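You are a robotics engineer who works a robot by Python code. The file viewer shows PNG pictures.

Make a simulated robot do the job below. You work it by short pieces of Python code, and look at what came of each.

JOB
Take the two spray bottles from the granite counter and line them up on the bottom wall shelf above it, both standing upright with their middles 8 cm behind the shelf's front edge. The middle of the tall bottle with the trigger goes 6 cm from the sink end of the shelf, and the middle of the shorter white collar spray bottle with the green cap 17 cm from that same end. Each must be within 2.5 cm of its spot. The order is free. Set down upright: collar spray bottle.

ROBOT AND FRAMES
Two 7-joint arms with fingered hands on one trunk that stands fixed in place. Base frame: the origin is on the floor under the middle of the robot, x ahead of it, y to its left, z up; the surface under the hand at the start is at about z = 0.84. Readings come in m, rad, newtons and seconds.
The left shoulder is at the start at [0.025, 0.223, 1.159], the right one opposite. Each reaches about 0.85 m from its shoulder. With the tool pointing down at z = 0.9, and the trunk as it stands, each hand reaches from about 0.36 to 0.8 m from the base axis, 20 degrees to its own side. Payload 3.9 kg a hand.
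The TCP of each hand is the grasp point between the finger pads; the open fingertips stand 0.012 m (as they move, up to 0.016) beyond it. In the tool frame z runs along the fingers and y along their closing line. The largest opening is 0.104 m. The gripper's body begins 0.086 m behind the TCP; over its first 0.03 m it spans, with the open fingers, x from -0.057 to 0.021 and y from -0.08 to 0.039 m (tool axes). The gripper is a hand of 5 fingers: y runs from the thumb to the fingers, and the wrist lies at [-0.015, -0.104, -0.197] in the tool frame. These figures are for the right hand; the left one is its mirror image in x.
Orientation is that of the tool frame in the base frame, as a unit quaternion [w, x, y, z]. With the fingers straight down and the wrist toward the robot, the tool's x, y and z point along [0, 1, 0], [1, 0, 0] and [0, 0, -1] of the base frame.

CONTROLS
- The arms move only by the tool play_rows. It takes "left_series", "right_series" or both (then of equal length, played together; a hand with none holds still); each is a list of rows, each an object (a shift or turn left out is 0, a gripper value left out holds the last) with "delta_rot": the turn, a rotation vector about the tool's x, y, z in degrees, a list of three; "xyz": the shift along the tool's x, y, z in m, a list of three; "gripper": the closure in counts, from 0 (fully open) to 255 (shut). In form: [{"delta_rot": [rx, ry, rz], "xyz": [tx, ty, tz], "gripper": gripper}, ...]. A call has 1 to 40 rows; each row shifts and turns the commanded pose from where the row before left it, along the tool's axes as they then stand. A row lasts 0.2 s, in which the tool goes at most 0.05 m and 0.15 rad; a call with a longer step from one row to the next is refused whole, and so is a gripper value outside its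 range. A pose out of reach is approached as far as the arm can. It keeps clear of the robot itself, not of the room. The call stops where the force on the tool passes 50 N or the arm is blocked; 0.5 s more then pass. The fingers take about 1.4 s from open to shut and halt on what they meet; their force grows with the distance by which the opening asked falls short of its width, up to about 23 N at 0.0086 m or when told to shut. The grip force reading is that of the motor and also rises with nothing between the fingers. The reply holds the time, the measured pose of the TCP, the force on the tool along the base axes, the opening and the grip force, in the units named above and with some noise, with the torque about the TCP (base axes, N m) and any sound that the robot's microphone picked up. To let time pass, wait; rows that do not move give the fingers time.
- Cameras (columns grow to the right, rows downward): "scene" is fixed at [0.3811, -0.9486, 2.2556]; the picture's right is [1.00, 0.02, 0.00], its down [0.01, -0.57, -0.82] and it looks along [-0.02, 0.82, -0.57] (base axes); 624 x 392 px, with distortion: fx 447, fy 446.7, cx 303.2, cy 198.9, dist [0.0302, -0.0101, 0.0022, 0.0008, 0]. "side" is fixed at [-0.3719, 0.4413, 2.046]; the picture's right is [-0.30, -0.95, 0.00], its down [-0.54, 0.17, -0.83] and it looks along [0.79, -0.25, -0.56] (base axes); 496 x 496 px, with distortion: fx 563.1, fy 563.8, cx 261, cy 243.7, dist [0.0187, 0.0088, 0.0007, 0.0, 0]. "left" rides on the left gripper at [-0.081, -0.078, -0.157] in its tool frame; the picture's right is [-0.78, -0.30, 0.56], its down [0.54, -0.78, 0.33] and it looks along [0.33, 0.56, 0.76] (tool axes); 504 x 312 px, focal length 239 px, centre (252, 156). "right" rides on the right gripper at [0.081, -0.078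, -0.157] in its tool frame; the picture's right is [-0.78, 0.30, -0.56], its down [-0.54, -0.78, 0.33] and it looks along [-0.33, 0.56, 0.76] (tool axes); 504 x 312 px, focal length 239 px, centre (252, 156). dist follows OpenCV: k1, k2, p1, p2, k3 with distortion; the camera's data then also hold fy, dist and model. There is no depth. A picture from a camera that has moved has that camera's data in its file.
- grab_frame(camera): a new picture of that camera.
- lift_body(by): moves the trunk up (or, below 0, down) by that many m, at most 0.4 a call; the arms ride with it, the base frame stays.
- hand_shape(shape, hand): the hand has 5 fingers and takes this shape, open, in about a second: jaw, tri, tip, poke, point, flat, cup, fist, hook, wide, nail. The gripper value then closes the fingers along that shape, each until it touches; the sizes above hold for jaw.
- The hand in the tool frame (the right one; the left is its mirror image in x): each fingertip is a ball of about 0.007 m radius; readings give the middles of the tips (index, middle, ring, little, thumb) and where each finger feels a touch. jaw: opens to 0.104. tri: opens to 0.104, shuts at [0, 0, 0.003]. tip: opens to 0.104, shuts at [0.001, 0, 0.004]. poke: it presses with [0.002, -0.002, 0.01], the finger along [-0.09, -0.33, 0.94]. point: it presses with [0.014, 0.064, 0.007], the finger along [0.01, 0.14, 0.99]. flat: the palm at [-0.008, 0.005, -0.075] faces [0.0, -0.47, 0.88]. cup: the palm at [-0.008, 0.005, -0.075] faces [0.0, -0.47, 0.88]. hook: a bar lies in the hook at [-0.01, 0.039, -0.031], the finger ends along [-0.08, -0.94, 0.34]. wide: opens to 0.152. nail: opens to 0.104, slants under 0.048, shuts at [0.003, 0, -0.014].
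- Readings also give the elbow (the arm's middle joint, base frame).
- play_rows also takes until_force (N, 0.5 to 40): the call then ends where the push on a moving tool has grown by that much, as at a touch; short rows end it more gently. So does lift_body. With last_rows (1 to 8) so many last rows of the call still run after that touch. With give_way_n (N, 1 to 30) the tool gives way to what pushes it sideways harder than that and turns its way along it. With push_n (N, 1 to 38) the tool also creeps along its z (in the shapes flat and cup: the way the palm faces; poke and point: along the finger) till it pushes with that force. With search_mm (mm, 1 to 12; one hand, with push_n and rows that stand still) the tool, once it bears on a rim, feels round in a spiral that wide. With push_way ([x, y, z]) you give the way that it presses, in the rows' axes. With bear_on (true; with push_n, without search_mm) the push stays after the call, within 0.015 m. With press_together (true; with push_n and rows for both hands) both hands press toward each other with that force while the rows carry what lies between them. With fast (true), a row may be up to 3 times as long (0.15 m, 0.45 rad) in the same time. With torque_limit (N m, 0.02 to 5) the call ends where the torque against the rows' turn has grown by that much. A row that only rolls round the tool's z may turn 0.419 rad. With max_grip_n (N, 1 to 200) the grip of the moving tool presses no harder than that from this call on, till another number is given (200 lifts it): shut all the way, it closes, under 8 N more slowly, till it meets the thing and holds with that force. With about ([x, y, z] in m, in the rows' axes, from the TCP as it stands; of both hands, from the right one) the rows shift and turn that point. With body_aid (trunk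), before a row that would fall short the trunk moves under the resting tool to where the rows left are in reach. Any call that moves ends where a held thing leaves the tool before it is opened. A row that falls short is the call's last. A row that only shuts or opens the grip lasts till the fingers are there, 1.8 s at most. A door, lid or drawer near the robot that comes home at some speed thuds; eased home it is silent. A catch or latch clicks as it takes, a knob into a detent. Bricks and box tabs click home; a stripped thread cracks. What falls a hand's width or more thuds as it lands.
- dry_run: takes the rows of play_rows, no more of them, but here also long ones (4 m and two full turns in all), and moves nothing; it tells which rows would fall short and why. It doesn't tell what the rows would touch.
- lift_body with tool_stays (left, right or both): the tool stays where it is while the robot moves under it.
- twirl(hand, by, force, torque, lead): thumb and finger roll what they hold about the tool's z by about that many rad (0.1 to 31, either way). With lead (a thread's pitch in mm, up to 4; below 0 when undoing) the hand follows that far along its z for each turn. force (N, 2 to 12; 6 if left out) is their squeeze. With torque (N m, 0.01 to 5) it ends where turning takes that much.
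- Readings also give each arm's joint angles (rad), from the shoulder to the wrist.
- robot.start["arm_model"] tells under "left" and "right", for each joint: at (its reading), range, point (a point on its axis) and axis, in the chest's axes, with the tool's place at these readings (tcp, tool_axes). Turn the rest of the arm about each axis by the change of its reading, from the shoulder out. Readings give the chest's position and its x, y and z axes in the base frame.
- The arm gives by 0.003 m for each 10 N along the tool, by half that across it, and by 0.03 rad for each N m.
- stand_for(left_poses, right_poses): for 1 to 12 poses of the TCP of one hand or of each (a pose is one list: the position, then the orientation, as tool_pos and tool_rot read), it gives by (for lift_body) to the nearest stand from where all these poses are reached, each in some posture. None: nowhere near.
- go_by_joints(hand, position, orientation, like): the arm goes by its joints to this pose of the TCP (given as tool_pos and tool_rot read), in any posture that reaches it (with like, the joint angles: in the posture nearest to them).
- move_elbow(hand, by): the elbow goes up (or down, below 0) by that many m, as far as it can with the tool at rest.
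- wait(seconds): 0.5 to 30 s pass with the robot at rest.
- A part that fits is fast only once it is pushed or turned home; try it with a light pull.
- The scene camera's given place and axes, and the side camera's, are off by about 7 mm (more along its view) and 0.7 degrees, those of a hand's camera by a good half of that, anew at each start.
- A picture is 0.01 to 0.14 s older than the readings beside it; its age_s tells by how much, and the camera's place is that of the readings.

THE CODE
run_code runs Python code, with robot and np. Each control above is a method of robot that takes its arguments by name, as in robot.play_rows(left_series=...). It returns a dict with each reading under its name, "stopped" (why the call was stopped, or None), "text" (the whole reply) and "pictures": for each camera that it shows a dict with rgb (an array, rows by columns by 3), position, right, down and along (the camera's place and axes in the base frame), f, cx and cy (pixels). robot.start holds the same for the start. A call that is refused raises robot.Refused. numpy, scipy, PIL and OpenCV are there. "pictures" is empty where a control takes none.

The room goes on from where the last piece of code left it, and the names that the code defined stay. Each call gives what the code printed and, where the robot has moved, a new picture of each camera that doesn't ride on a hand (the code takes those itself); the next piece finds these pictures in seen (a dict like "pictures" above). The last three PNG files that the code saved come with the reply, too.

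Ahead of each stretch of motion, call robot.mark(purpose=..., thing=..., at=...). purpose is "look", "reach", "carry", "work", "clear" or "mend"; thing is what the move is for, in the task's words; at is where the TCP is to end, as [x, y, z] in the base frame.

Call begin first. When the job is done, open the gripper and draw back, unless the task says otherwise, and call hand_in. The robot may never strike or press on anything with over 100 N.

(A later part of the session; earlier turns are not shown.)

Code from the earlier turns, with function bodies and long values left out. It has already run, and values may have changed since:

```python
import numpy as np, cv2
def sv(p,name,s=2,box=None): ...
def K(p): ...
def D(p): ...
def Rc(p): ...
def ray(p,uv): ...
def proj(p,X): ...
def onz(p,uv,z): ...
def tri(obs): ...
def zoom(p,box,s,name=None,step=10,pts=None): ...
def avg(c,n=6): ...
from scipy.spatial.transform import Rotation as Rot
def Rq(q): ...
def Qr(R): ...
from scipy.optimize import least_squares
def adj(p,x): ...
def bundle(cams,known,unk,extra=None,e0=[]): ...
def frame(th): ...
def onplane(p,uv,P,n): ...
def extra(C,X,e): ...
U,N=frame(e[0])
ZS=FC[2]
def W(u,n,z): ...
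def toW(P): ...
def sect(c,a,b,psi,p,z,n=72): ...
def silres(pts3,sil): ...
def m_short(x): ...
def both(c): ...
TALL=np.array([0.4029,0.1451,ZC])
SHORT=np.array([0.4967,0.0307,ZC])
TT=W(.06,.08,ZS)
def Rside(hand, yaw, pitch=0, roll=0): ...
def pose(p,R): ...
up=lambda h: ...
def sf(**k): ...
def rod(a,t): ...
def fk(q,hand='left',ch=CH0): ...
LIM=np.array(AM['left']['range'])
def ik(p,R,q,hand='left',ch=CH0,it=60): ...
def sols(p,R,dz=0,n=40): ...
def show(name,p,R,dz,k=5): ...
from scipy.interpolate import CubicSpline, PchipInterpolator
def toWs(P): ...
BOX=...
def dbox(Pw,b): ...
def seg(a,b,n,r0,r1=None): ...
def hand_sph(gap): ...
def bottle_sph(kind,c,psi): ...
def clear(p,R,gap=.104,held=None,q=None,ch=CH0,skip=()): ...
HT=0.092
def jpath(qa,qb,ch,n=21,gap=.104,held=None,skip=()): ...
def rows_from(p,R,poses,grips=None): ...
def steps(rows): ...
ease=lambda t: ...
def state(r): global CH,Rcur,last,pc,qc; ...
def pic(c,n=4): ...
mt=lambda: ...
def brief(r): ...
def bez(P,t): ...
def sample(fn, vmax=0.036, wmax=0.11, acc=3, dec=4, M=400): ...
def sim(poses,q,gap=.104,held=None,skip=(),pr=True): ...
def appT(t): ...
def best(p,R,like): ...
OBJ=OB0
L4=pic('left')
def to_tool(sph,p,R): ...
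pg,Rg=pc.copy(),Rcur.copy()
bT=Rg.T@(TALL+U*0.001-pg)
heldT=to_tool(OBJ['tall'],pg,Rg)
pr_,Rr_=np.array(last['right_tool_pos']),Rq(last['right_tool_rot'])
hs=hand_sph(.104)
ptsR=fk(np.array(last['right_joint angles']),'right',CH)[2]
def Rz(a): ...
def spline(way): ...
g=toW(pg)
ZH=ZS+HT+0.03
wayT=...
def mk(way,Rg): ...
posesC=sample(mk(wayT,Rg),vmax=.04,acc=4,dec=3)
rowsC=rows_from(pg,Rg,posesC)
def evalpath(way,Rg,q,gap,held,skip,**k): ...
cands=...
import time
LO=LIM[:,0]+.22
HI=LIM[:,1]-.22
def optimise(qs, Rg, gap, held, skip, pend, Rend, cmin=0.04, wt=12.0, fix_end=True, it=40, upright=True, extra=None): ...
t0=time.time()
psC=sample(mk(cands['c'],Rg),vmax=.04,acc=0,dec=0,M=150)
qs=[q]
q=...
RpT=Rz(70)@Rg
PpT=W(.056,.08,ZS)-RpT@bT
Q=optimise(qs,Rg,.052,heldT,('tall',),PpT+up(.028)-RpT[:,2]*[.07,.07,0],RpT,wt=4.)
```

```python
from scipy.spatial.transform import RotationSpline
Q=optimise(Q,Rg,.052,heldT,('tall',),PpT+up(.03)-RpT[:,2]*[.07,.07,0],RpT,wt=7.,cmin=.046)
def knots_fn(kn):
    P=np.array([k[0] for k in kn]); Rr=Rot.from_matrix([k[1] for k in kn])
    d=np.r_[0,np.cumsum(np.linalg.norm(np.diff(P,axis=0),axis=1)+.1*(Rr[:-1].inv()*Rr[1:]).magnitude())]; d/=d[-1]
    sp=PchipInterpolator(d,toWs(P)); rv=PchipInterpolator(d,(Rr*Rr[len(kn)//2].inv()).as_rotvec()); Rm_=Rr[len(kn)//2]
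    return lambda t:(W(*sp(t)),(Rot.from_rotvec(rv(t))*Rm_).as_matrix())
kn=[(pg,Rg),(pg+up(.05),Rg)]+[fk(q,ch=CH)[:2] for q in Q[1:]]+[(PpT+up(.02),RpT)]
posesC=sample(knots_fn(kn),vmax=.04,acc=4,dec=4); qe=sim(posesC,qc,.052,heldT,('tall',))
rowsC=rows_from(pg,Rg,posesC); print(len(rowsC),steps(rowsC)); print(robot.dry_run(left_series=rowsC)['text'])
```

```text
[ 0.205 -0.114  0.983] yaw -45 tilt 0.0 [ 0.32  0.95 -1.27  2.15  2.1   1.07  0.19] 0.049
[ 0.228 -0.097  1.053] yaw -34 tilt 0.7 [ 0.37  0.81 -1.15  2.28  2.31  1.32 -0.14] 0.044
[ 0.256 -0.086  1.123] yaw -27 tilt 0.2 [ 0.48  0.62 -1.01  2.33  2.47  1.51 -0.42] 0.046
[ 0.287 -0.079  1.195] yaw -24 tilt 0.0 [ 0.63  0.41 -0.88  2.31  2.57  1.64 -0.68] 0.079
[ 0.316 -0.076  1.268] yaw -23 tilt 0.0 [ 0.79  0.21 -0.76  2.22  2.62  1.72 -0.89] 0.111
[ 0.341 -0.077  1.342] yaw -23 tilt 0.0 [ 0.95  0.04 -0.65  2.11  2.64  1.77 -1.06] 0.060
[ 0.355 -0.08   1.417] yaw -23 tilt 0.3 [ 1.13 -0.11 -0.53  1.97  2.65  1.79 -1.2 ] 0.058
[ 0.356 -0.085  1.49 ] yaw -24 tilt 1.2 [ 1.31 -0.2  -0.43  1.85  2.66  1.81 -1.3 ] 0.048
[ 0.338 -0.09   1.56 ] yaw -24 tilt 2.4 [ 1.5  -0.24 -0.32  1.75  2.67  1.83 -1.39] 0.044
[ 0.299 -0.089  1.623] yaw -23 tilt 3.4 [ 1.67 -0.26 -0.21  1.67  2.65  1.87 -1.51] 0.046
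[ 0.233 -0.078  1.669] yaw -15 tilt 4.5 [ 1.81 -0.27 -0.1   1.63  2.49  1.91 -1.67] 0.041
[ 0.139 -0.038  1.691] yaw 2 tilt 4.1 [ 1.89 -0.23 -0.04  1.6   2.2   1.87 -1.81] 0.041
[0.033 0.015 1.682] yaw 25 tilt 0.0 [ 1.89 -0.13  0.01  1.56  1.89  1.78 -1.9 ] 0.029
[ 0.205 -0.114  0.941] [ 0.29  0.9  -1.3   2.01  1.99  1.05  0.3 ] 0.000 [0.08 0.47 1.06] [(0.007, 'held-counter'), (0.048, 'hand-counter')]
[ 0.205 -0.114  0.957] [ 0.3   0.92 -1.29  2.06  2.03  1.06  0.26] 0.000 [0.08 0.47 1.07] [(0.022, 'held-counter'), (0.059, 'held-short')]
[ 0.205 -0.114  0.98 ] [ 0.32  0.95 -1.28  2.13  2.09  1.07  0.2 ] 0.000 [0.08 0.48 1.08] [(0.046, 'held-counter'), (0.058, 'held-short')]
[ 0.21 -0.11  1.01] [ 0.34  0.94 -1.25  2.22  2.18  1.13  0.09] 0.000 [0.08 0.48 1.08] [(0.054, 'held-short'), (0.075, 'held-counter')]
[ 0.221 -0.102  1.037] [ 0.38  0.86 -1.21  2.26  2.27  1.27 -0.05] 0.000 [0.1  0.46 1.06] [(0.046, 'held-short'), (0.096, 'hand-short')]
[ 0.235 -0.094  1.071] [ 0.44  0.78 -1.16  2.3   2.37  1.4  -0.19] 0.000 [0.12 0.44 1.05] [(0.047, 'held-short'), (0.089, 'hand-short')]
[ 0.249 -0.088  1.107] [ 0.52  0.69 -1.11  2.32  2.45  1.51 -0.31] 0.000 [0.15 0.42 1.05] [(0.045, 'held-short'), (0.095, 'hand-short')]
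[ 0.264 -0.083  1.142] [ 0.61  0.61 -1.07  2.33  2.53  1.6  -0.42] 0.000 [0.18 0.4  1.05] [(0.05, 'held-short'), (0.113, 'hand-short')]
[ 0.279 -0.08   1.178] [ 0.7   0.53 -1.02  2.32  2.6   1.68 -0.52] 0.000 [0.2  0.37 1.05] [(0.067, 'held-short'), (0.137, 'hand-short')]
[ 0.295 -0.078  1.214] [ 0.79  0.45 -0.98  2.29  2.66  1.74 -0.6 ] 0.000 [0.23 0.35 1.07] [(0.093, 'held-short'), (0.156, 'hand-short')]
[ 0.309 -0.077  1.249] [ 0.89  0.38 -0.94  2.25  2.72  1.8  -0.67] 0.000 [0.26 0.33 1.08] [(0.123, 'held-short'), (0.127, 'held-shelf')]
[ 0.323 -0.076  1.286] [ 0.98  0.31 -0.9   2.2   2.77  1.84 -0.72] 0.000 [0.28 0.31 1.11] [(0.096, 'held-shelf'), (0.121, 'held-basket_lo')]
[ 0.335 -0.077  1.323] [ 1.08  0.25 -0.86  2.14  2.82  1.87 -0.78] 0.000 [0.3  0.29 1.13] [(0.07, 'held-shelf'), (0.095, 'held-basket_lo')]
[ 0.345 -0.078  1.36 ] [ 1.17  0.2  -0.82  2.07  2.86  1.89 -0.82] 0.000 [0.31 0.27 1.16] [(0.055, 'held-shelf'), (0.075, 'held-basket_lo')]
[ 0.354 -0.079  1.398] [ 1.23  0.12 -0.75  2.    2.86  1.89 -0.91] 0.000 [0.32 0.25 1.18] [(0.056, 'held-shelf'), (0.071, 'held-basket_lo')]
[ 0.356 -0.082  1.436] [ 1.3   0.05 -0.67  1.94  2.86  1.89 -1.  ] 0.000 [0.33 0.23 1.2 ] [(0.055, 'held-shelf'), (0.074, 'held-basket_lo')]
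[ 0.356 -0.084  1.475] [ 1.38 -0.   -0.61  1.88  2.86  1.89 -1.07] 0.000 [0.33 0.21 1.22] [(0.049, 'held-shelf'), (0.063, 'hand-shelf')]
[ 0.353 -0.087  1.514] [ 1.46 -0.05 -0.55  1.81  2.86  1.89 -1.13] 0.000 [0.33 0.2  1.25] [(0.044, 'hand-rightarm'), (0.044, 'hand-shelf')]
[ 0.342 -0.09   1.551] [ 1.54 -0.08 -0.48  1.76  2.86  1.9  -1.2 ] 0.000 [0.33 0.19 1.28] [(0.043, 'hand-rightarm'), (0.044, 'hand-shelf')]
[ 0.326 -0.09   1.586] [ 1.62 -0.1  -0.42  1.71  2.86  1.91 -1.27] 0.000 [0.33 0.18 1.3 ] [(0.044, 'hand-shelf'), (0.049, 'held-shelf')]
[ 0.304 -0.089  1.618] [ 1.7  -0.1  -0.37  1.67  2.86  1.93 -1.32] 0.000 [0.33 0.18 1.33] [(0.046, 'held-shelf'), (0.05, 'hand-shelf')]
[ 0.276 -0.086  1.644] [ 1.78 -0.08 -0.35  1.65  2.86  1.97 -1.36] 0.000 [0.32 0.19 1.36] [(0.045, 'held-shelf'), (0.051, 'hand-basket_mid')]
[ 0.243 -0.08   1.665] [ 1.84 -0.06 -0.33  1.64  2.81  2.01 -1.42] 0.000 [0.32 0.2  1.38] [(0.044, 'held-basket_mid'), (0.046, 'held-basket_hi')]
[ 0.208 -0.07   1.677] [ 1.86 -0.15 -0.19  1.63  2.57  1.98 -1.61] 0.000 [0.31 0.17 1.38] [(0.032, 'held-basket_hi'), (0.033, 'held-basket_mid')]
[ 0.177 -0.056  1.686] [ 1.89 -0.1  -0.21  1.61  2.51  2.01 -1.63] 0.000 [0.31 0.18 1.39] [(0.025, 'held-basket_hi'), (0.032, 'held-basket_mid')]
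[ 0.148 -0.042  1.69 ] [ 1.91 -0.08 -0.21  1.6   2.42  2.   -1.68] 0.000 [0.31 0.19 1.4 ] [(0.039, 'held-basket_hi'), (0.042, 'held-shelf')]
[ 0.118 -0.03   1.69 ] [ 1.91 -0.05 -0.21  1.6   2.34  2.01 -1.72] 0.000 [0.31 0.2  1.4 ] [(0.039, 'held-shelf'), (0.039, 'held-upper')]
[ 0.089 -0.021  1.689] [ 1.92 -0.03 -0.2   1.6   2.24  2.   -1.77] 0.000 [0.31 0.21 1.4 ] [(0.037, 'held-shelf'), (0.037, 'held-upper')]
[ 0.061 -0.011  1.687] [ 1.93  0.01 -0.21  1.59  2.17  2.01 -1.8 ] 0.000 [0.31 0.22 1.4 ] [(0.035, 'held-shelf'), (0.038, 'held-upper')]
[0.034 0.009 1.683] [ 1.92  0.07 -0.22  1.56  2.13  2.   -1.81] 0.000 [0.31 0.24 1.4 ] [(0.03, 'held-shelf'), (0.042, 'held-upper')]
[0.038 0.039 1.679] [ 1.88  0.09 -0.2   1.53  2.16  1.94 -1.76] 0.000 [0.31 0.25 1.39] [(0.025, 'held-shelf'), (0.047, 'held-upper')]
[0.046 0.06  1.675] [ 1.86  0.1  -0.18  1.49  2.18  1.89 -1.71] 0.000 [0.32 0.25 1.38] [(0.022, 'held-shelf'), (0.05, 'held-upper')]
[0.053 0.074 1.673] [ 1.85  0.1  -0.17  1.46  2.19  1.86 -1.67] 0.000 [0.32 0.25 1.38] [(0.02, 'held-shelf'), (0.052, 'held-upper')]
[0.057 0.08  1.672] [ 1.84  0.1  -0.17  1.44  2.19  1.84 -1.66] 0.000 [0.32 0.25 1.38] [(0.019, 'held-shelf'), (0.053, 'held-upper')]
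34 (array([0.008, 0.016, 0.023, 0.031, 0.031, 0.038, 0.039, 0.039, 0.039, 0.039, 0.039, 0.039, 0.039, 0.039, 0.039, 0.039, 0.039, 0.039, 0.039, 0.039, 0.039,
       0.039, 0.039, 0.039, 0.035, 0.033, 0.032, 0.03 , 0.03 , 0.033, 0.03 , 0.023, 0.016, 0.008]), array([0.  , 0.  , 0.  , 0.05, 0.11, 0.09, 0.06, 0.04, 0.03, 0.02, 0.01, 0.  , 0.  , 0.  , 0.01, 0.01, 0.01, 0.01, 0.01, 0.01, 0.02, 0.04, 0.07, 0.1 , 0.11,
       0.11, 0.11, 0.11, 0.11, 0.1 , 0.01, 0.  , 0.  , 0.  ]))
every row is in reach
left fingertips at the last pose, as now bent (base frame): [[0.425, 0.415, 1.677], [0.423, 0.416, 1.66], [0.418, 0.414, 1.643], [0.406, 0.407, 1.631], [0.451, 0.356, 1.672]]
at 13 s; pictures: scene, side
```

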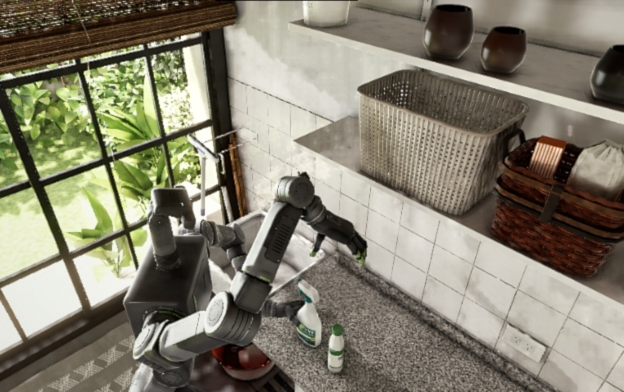

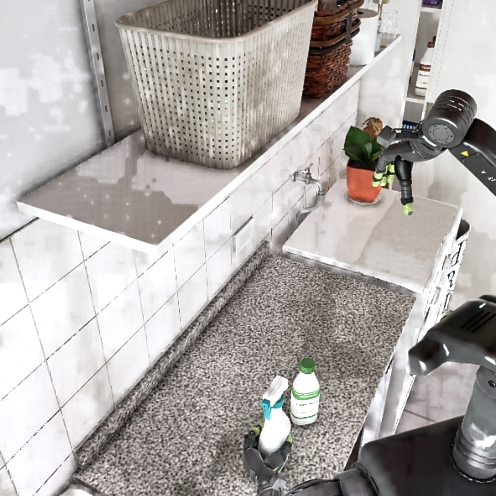

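```python
robot.mark(purpose='carry',thing='tall spray bottle with the trigger',at=[float(v) for v in PpT])
lift=[(pg+up(h),Rg) for h in [.006,.018,.034,.05]]
r=robot.play_rows(left_series=rows_from(pg,Rg,lift)); state(r); brief(r)
L5=pic('left')
a=L4['rgb'].astype(float);b=L5['rgb'].astype(float)
sv({'rgb':np.vstack([(a+b)/2,b])},'a.png',2)
```

```text
clock: 14.5
left_tool_pos: [0.4038, 0.1468, 0.9831]
left_tool_rot: [0.621, 0.28, 0.684, -0.262]
left_ft_force: [-0.4, 0.1, -7.4]
left_wrist_torque: [0.02, 0.0, -0.02]
left_finger_gap: 0.045
left_gripper_force: 23.2
left_fingertips: [[-0.0052, 0.0295, 0.0042], [0.0118, 0.0315, 0.0037], [0.0279, 0.0315, 0.0007], [0.0428, 0.0318, -0.0117], [0.0015, -0.0338, 0.003]]
left_touch: [[-0.0056, 0.0253, 0.0043], [0.0112, 0.0275, 0.0047], [0.0277, 0.0269, -0.0006], [0.0432, 0.0271, -0.0119], [0.0007, -0.029, 0.0031]]
left_joint angles: [0.307, 0.953, -1.265, 2.152, 2.096, 1.066, 0.183]
left_elbow: [0.0787, 0.4798, 1.0792]
left joints allow a turn about the tool's z of: [4.189, -0.698]
trunk travel left (down, up): [-0.385, 0.006]
chest position: [-0.0283, 0.0009, 1.2712]
stopped None
at 15 s; pictures: scene, side, a.png
```

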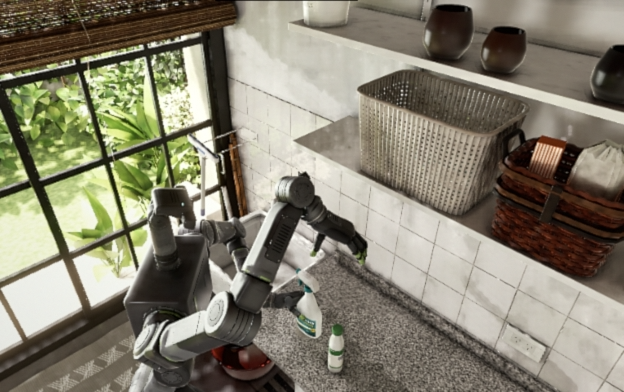

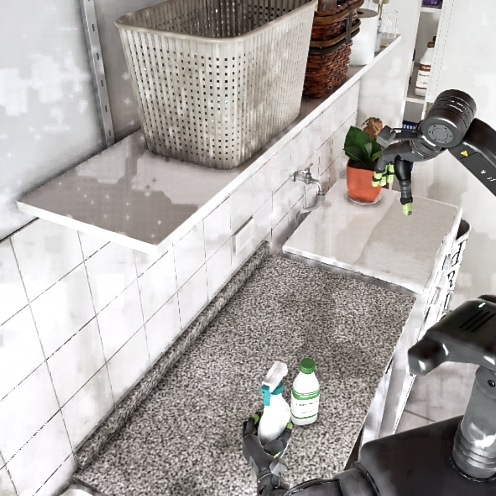

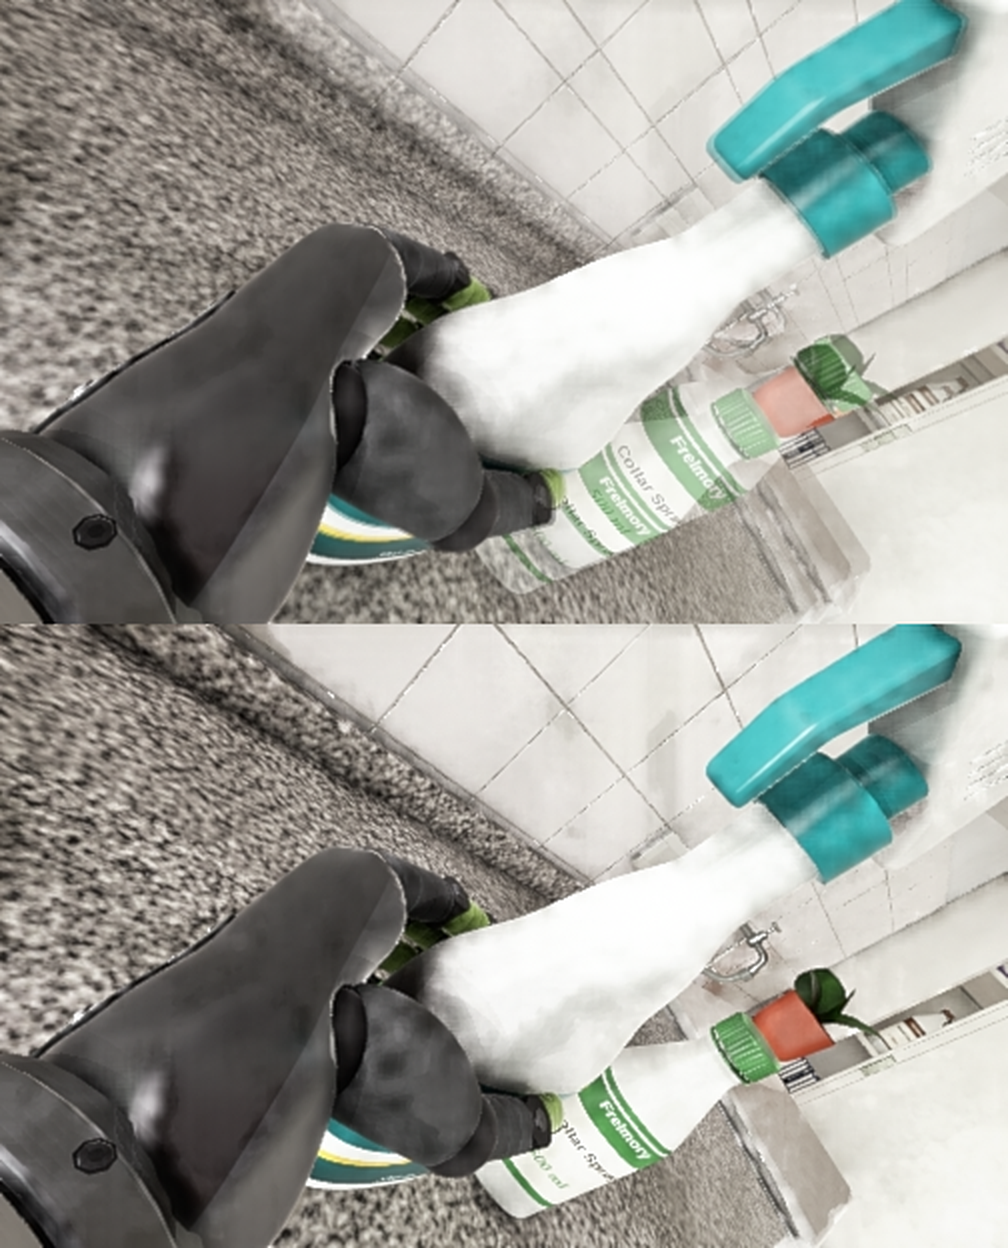

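```python
kn=[(pc,Rcur)]
for q in Q[1:]:
    p,R=fk(q,ch=CH)[:2]; w=toW(p)
    if w[2]>1.6 and w[0]>.1: p=p-N*0.008
    kn.append((p,R))
kn.append((PpT+up(.02),RpT))
posesC=sample(knots_fn(kn),vmax=.04,acc=3,dec=4)
rowsC=rows_from(pc,Rcur,posesC); d=robot.dry_run(left_series=rowsC); print(len(rowsC),d['text'])
print(min(clear(p,R,.052,heldT,None,CH,('tall',))[0] for p,R in posesC[:-5]))
if d['text'].startswith('every row'):
    r=robot.play_rows(left_series=rowsC); state(r); brief(r); print(toW(pc),toW(pc+Rcur@bT))
    L6=pic('left'); D6=pic('side'); S6=pic('scene')
    def ring(p,R,b,a_,b_,psi,hs):
        c=p+R@b; return np.vstack([sect(c,a_,b_,psi,2.6,c[2]+h,24) for h in hs])
    pts=np.vstack([ring(pc,Rcur,bT,.053,.03,np.radians(25),[.006,.092]),TT])
    zoom(L6,(0,0,504,312),2,'a.png',step=50); zoom(D6,(60,20,300,280),5,'b.png',step=20,pts=proj(D6,pts)); zoom(S6,(240,30,400,190),7,'c.png',pts=proj(S6,pts))
```

```text
32 every row is in reach
left fingertips at the last pose, as now bent (base frame): [[0.423, 0.41, 1.676], [0.422, 0.41, 1.66], [0.416, 0.409, 1.644], [0.404, 0.403, 1.63], [0.449, 0.351, 1.671]]
(0.028, 'held-basket_hi')
clock: 22.1
left_tool_pos: [0.4322, 0.3805, 1.6729]
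left_tool_rot: [0.662, -0.159, 0.719, 0.141]
left_ft_force: [-0.9, 0.2, -7.5]
left_wrist_torque: [0.0, -0.02, 0.0]
left_finger_gap: 0.045
left_gripper_force: 23.2
left_fingertips: [[-0.0052, 0.0295, 0.0042], [0.0118, 0.0315, 0.0037], [0.0279, 0.0315, 0.0007], [0.0426, 0.0301, -0.0123], [0.001, -0.0347, 0.0034]]
left_touch: [[-0.005, 0.0256, 0.0036], [0.0114, 0.0276, 0.0049], [0.0283, 0.0273, 0.0], [0.0424, 0.0251, -0.0109], [0.0004, -0.0296, 0.0026]]
left_joint angles: [1.84, 0.073, -0.154, 1.477, 2.155, 1.847, -1.686]
left_elbow: [0.3193, 0.2418, 1.3777]
left joints allow a turn about the tool's z of: [1.222, -2.967]
trunk travel left (down, up): [-0.385, 0.006]
chest position: [-0.0261, 0.0009, 1.2724]
stopped None
[0.0577 0.0736 1.6729] [0.0572 0.0738 1.5796]
at 22 s; pictures: scene, side, a.png, b.png, c.png
```

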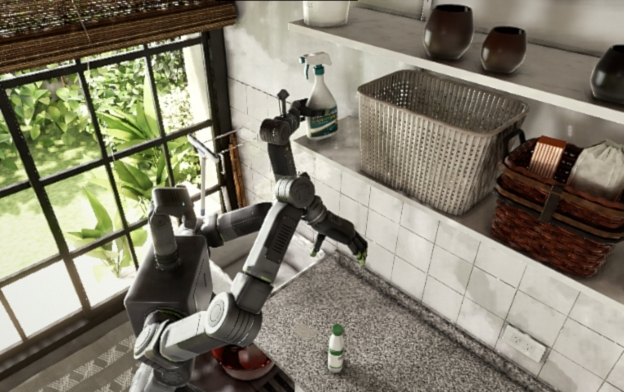

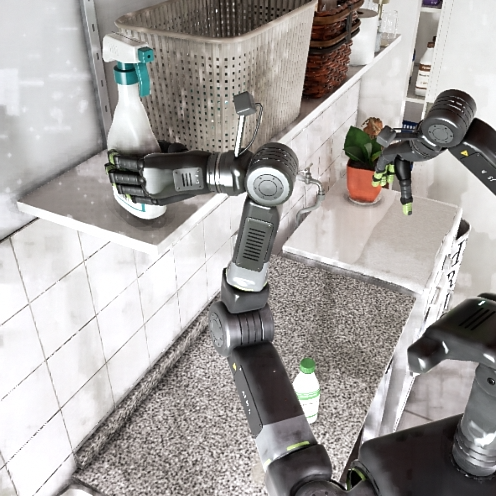

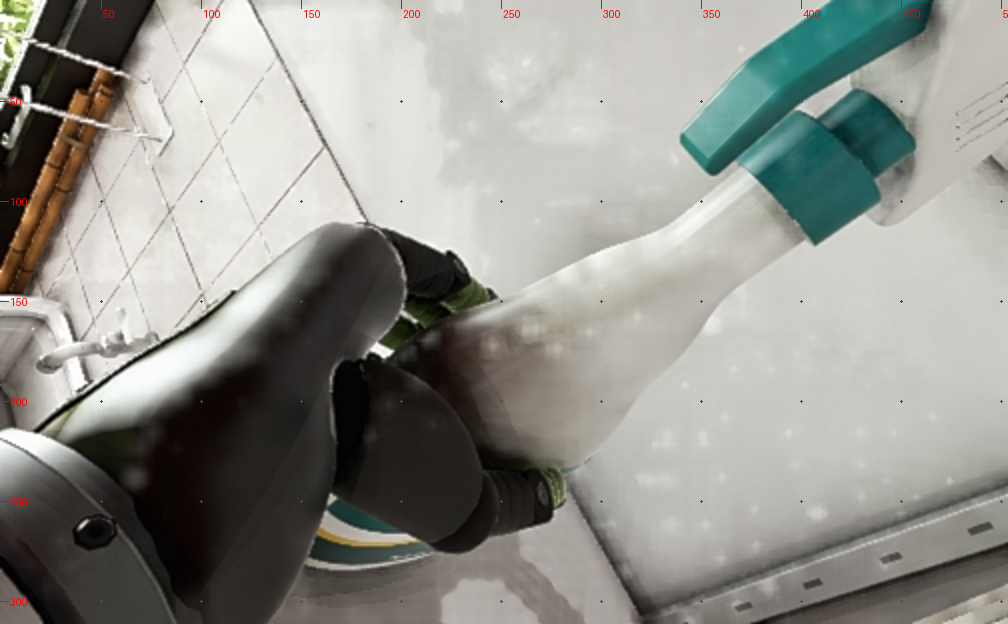

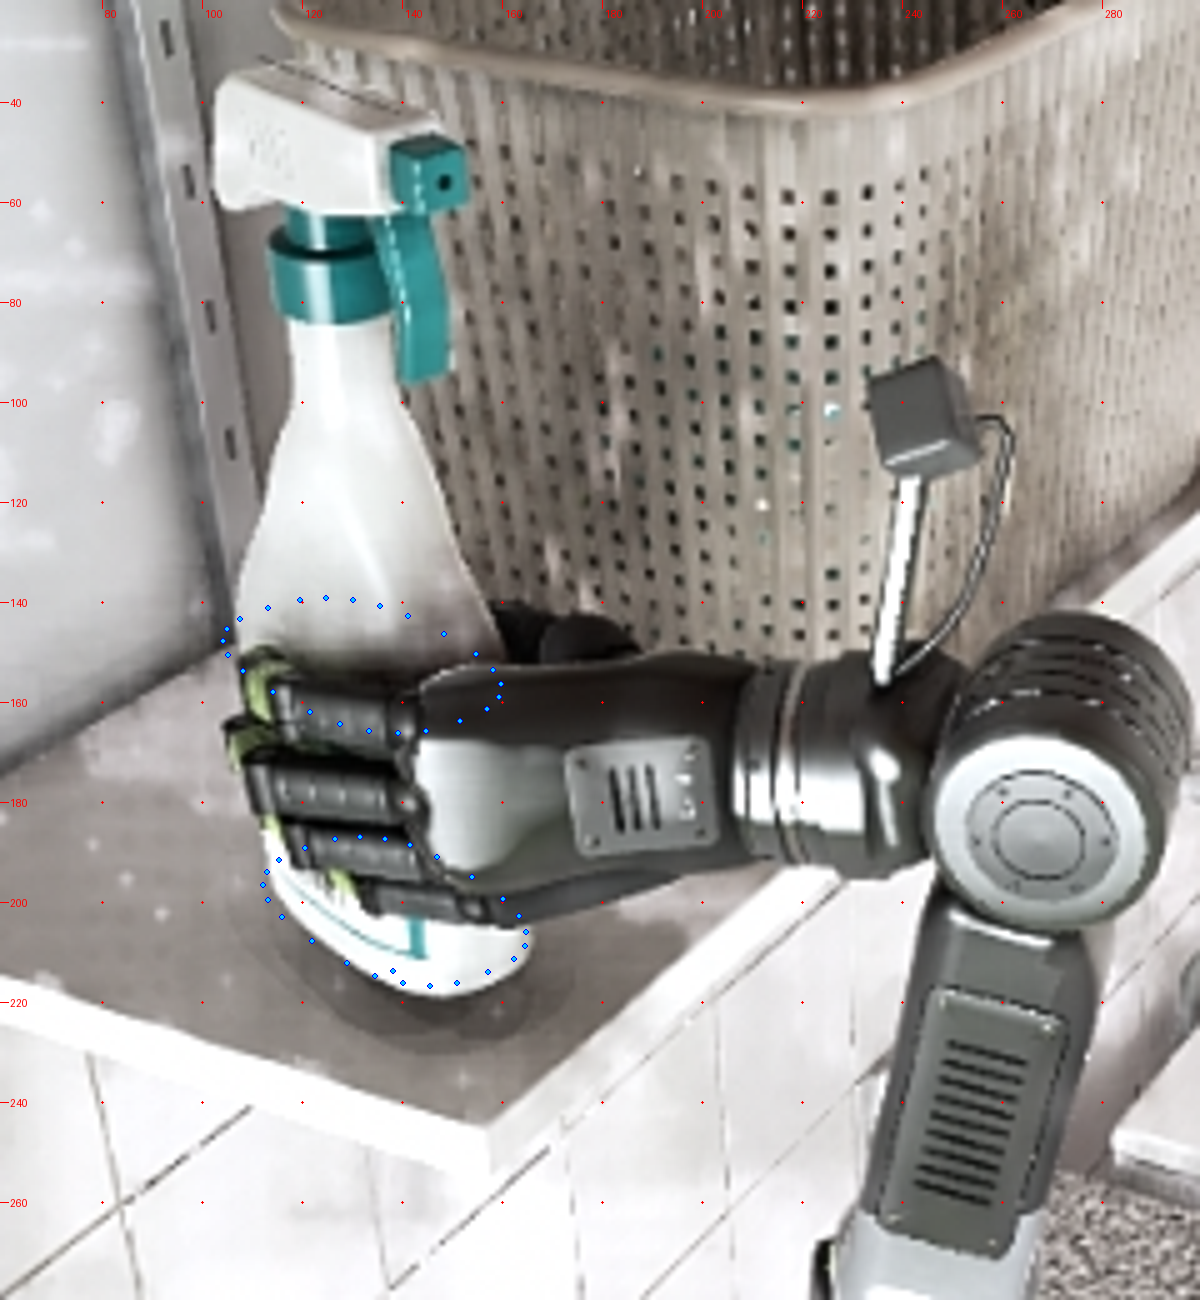

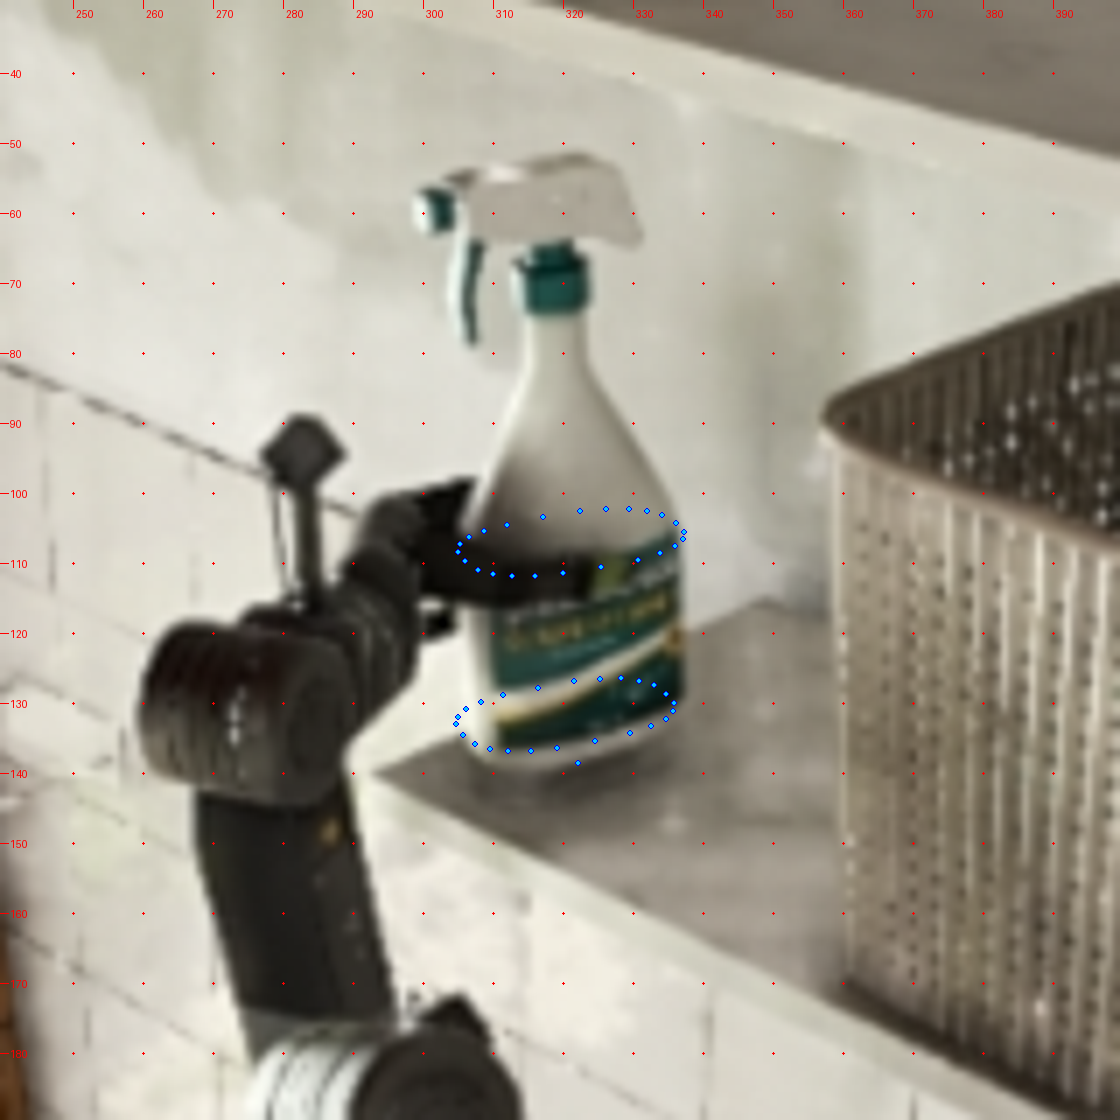

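```python
noz,e=tri([(D6,np.array((145.3,49.))),(S6,np.array((301.8,57.3)))]); col,e2=tri([(D6,np.array((126.3,79.))),(S6,np.array((318.6,72.8)))])
print('noz',toW(noz),e,'collar',toW(col),e2)
def tall_model(x):
    R=Rot.from_rotvec([x[3],x[4],0]).as_matrix()@Rz(np.degrees(x[5]))
    body=np.vstack([sect([0,0],.053,.030,0,2.59,h,60) for h in [.006,.092]])
    return x[:3]+body@R.T, x[:3]+R@np.array([-.0516,0,.2658]), R
silD=[(112.3,188),(113.5,196),(120,205),(130,213),(140,217.6),(148,218.8),(158,217),(164,212),(166.2,207)]
silS=[(337.3,112),(337.3,122),(337.2,129),(333,134.2),(325,137.3),(316,139.3),(309,138.7)]
silL=[(153,278),(162,282.6),(175,284.3),(190,283.3),(205,280),(214,277)]
def fres(x):
    b,nz,R=tall_model(x); r=[]
    for p,sil in [(D6,silD),(S6,silS),(L6,silL)]:
        h=cv2.convexHull(proj(p,b).astype(np.float32)); r+=[cv2.pointPolygonTest(h,(float(u),float(v)),True) for u,v in sil]
    r+=list(proj(D6,nz)[0]-(145.3,49))+list(proj(S6,nz)[0]-(301.8,57.3))
    cc=x[:3]+R@np.array([0,0,x[6]]); r+=list(proj(D6,cc)[0]-(126.3,79))+list(proj(S6,cc)[0]-(318.6,72.8))
    return np.array(r)
x0=np.r_[pc+Rcur@bT,0,0,np.radians(25),.21]
def numjac(f,h):
    return lambda x:np.array([(f(x+np.eye(len(x))[i]*h[i])-f(x-np.eye(len(x))[i]*h[i]))/(2*h[i]) for i in range(len(x))]).T
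sT=least_squares(fres,x0,jac=numjac(fres,[5e-4]*3+[3e-3]*3+[5e-4]),x_scale=[.01]*3+[.1]*3+[.01]); xb=sT.x
print(toW(xb[:3]),np.degrees(xb[3:6]),xb[6],np.round(sT.fun,1))
ax=tall_model(xb)[2][:,2]; print('axis in u,n',ax@U,ax@N,'axis in tool',Rcur.T@ax,'grasp up in tool',Rg.T@[0,0,1],'hand tilt',Rcur@Rg.T@[0,0,1]); print('base in tool',Rcur.T@(xb[:3]-pc),bT)
```

```text
noz [0.0347 0.0091 1.838 ] [array([0.3, 0.5]), array([ 0.1, -0.3])] collar [0.0535 0.0619 1.7849] [array([0.4, 0.9]), array([ 0.1, -0.5])]
[0.0609 0.0761 1.577 ] [ 1.5303 -3.9872 24.1744] 0.20920161858631006 [ 0.3  0.4  0.4  0.3  0.2 -0.1 -0.8  0.1 -1.  -0.5 -0.3 -0.1 -0.3 -0.9 -1.  -0.8  1.9 -0.1 -0.7 -0.7  0.3  0.9 -0.4  0.3  0.2 -0.4  0.9  0.2  0.4 -0.6]
axis in u,n -0.030297936279676935 -0.06802753745746185 axis in tool [-0.9874 -0.0031 -0.1579] grasp up in tool [-0.9959 -0.0071 -0.0905] hand tilt [-0.0061 -0.0021  1.    ]
base in tool [ 0.0953 -0.0014  0.0115] [0.093  0.0013 0.0078]
at 22 s; pictures: none, as the robot has not moved
```

```python
def align(a,b=np.array([0,0,1.])):
    c=np.cross(a,b); return Rot.from_rotvec(c/np.linalg.norm(c)*np.arctan2(np.linalg.norm(c),a@b))
bT2=Rcur.T@(xb[:3]-pc); cor=align(ax); Rl=cor.as_matrix()@Rcur
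b0=xb[:3]; b1=W(.057,.08,ZS+.005)
poses=[]
for t in [.2,.5,.8,1.]:
    R=Rot.from_rotvec(cor.as_rotvec()*t).as_matrix()@Rcur; poses.append((b0+(b1-b0)*t-R@bT2,R))
pl=poses[-1][0]
poses+=[(pl-up(h),Rl) for h in np.arange(.0012,.0125,.0012)]
rows=rows_from(pc,Rcur,poses); d=robot.dry_run(left_series=rows); print(d['text'])
if d['text'].startswith('every row'):
    r=robot.play_rows(left_series=rows,until_force=4); state(r); brief(r); print(toW(pc),toW(pc+Rcur@bT2))
```

```text
every row is in reach
left fingertips at the last pose, as now bent (base frame): [[0.43, 0.418, 1.651], [0.428, 0.418, 1.635], [0.421, 0.416, 1.619], [0.409, 0.408, 1.606], [0.456, 0.359, 1.646]]
clock: 24.7
left_tool_pos: [0.4382, 0.3886, 1.6537]
left_tool_rot: [0.634, -0.164, 0.743, 0.139]
left_ft_force: [0.1, 0.0, -5.1]
left_wrist_torque: [0.08, 0.0, 0.01]
left_finger_gap: 0.045
left_gripper_force: 22.9
left_fingertips: [[-0.0048, 0.0317, 0.0039], [0.0118, 0.0315, 0.0037], [0.0278, 0.0314, 0.0003], [0.0426, 0.0301, -0.0123], [0.001, -0.0347, 0.0034]]
left_touch: [[-0.0051, 0.0277, 0.0039], [0.0111, 0.026, 0.0034], [0.0274, 0.0258, -0.0007], [0.043, 0.0248, -0.0126], [-0.0001, -0.0285, 0.0028]]
left_joint angles: [1.822, 0.082, -0.14, 1.471, 2.147, 1.876, -1.73]
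left_elbow: [0.3217, 0.2468, 1.3747]
left joints allow a turn about the tool's z of: [1.222, -3.142]
trunk travel left (down, up): [-0.386, 0.005]
chest position: [-0.0263, 0.0008, 1.2724]
stopped in row 11 (left hand): the force on the tool changed by as much as was asked; the commanded pose now lies on the row's line, as far along as the tool got
stopped stopped in row 11 (left hand): the force on the tool changed by as much as was asked; the commanded pose now lies on the row's line, as far along as the tool got
[0.0562 0.0836 1.6537] [0.0564 0.0796 1.5578]
at 25 s; pictures: scene, side
```

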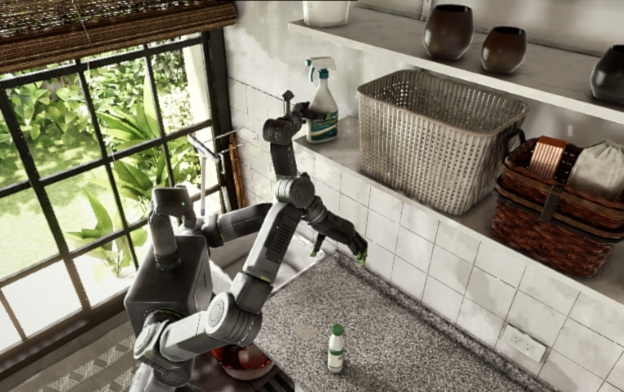

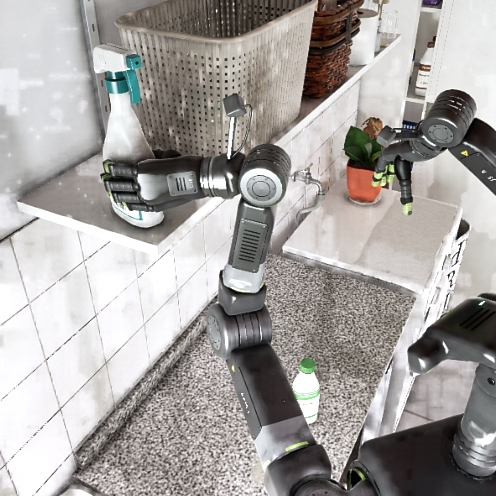

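```python
D7=pic('side'); S7=pic('scene')
xb2=np.r_[W(.0564,.0796,ZS),0,0,np.radians(24.2),.209]; b,nz,R=tall_model(xb2); pts=np.vstack([b[::3],nz,xb2[:3]+up(.209)])
zoom(D7,(60,20,220,250),5,'a.png',step=20,pts=proj(D7,pts)); zoom(S7,(280,40,370,160),8,'b.png',pts=proj(S7,pts))
HS=.10
for yaw in [-93]:
  for pit in [0,3]:
    print(pit,clear(SHORT+up(HS),Rside('left',yaw,pit),skip=('tall',))[:3])
    for like in [[0.76,0.68,-1.37,1.4,0.54,0.47,1.94],[0.93,0.69,-1.64,1.4,0.89,0.57,1.73],[0.3,0.36,-0.46,1.4,2.12,-0.62,-0.15],[1.2,.6,-2,1.4,1.2,.7,1.4]]:
        q,e=ik(SHORT+up(HS),Rside('left',yaw,pit),like,ch=CH); print(np.round(q,2),np.round(fk(q,ch=CH)[2][3],2))
```

```text
0 [(0.019, 'hand-short'), (0.04, 'hand-counter'), (0.279, 'hand-wall')]
[ 0.74  0.64 -1.4   1.32  0.54  0.52  1.97] [0.2  0.4  1.07]
[ 0.9   0.65 -1.67  1.32  0.88  0.61  1.77] [0.23 0.4  1.1 ]
[ 0.29  0.33 -0.45  1.32  2.14 -0.66 -0.19] [0.12 0.32 0.98]
[ 1.12  0.59 -2.05  1.32  1.23  0.78  1.62] [0.26 0.39 1.14]
3 [(0.019, 'hand-short'), (0.044, 'hand-counter'), (0.279, 'hand-wall')]
[ 0.76  0.66 -1.41  1.35  0.53  0.46  1.95] [0.2  0.41 1.08]
[ 0.92  0.66 -1.67  1.35  0.88  0.55  1.74] [0.23 0.41 1.11]
[ 0.3   0.37 -0.49  1.35  2.09 -0.61 -0.14] [0.12 0.33 0.98]
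[ 1.14  0.61 -2.05  1.36  1.24  0.72  1.57] [0.26 0.4  1.15]
at 25 s; pictures: a.png, b.png
```

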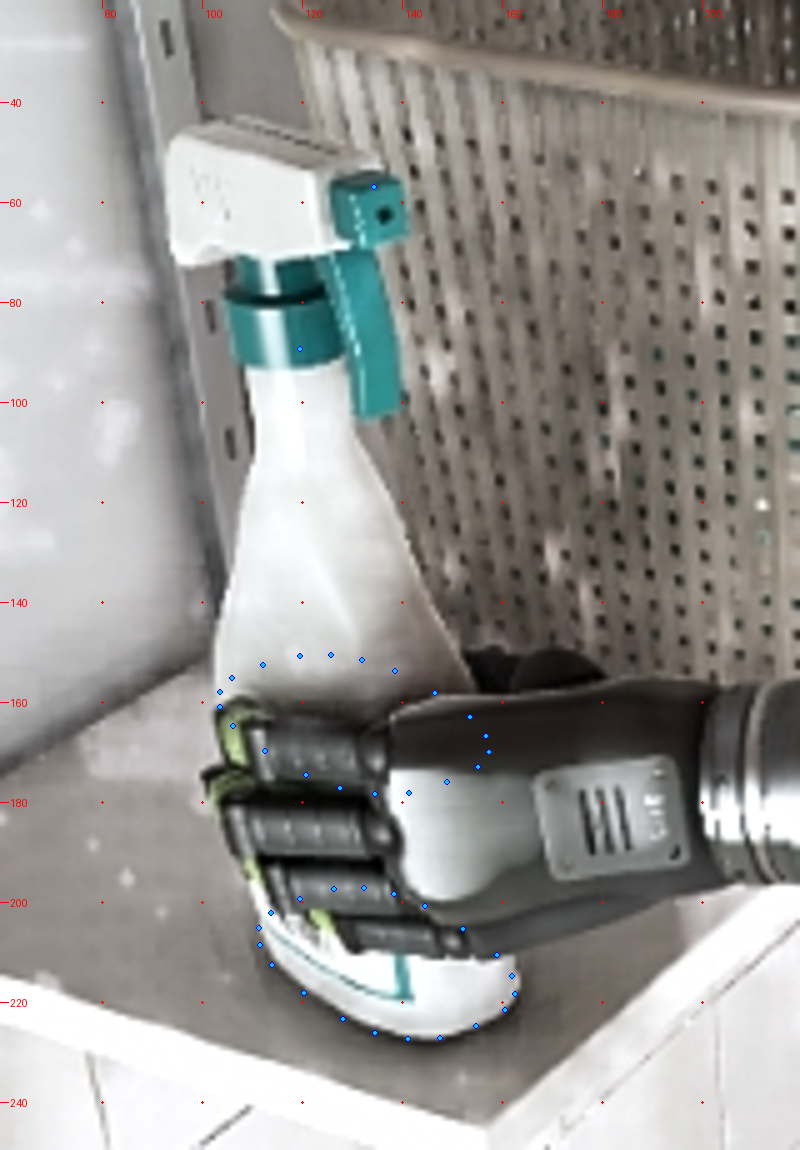

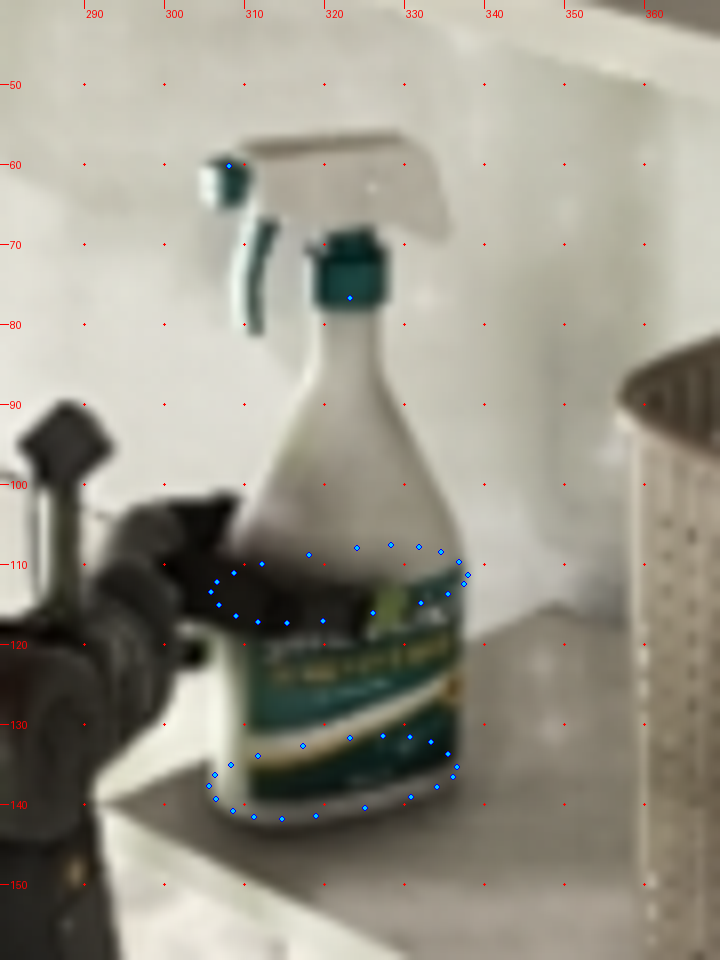

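```python
OBJ['tall']=bottle_sph('tall',W(.0564,.0796,ZS),np.radians(24.2))
zh=Rcur[:,2]*[1,1,0]; zh/=np.linalg.norm(zh)
pr0=pc-up(.0012)
robot.mark(purpose='clear',thing='tall spray bottle with the trigger',at=[float(v) for v in pr0-zh*.095+up(.004)])
poses=[(pr0,Rcur),(pr0,Rcur),(pr0,Rcur),(pr0,Rcur)]+[(pr0-zh*d+up(.04*d),Rcur) for d in [.006,.02,.042,.066,.085,.095]]
rows=rows_from(pc,Rcur,poses,[None,125,90,0]+[None]*6)
d=robot.dry_run(left_series=rows); print(d['text'])
print([clear(p,R,.104)[0] for p,R in poses[3:]])
if d['text'].startswith('every row'):
    r=robot.play_rows(left_series=rows); state(r); brief(r); print(toW(pc))
    D8=pic('side'); S8=pic('scene'); L8=pic('left')
    zoom(D8,(60,20,220,250),5,'a.png',step=20,pts=proj(D8,pts)); zoom(S8,(280,40,370,160),8,'b.png',pts=proj(S8,pts))
    zoom(L8,(0,0,504,312),2,'c.png',step=50,pts=proj(L8,np.vstack([pts]+[W(0,n,ZS) for n in np.arange(0,.29,.04)]+[W(u,0,ZS) for u in np.arange(0,.2,.04)])))
```

```text
every row is in reach
left fingertips at the last pose, as now bent (base frame): [[0.344, 0.379, 1.662], [0.341, 0.378, 1.646], [0.335, 0.375, 1.63], [0.323, 0.368, 1.617], [0.369, 0.319, 1.657]]
[(0.008, 'hand-tall'), (0.011, 'hand-tall'), (0.016, 'hand-tall'), (0.02, 'hand-tall'), (0.029, 'hand-tall'), (0.041, 'hand-tall'), (0.048, 'hand-tall')]
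clock: 33.2
left_tool_pos: [0.3517, 0.3469, 1.6589]
left_tool_rot: [0.634, -0.164, 0.743, 0.14]
left_ft_force: [0.8, -0.1, -0.5]
left_wrist_torque: [0.03, 0.0, -0.02]
left_finger_gap: 0.0982
left_gripper_force: 0.1
left_fingertips: [[-0.006, 0.0574, 0.0028], [0.0112, 0.0595, 0.0041], [0.0281, 0.0589, 0.0002], [0.0415, 0.054, -0.0172], [-0.0008, -0.0599, 0.0027]]
left_joint angles: [1.888, -0.016, -0.147, 1.656, 1.969, 2.007, -1.976]
left_elbow: [0.3158, 0.2124, 1.3946]
left joints allow a turn about the tool's z of: [1.222, -0.698]
trunk travel left (down, up): [-0.386, 0.005]
chest position: [-0.0286, -0.001, 1.2702]
stopped None
[ 0.0245 -0.0071  1.6589]
at 35 s; pictures: scene, side, a.png, b.png, c.png
```

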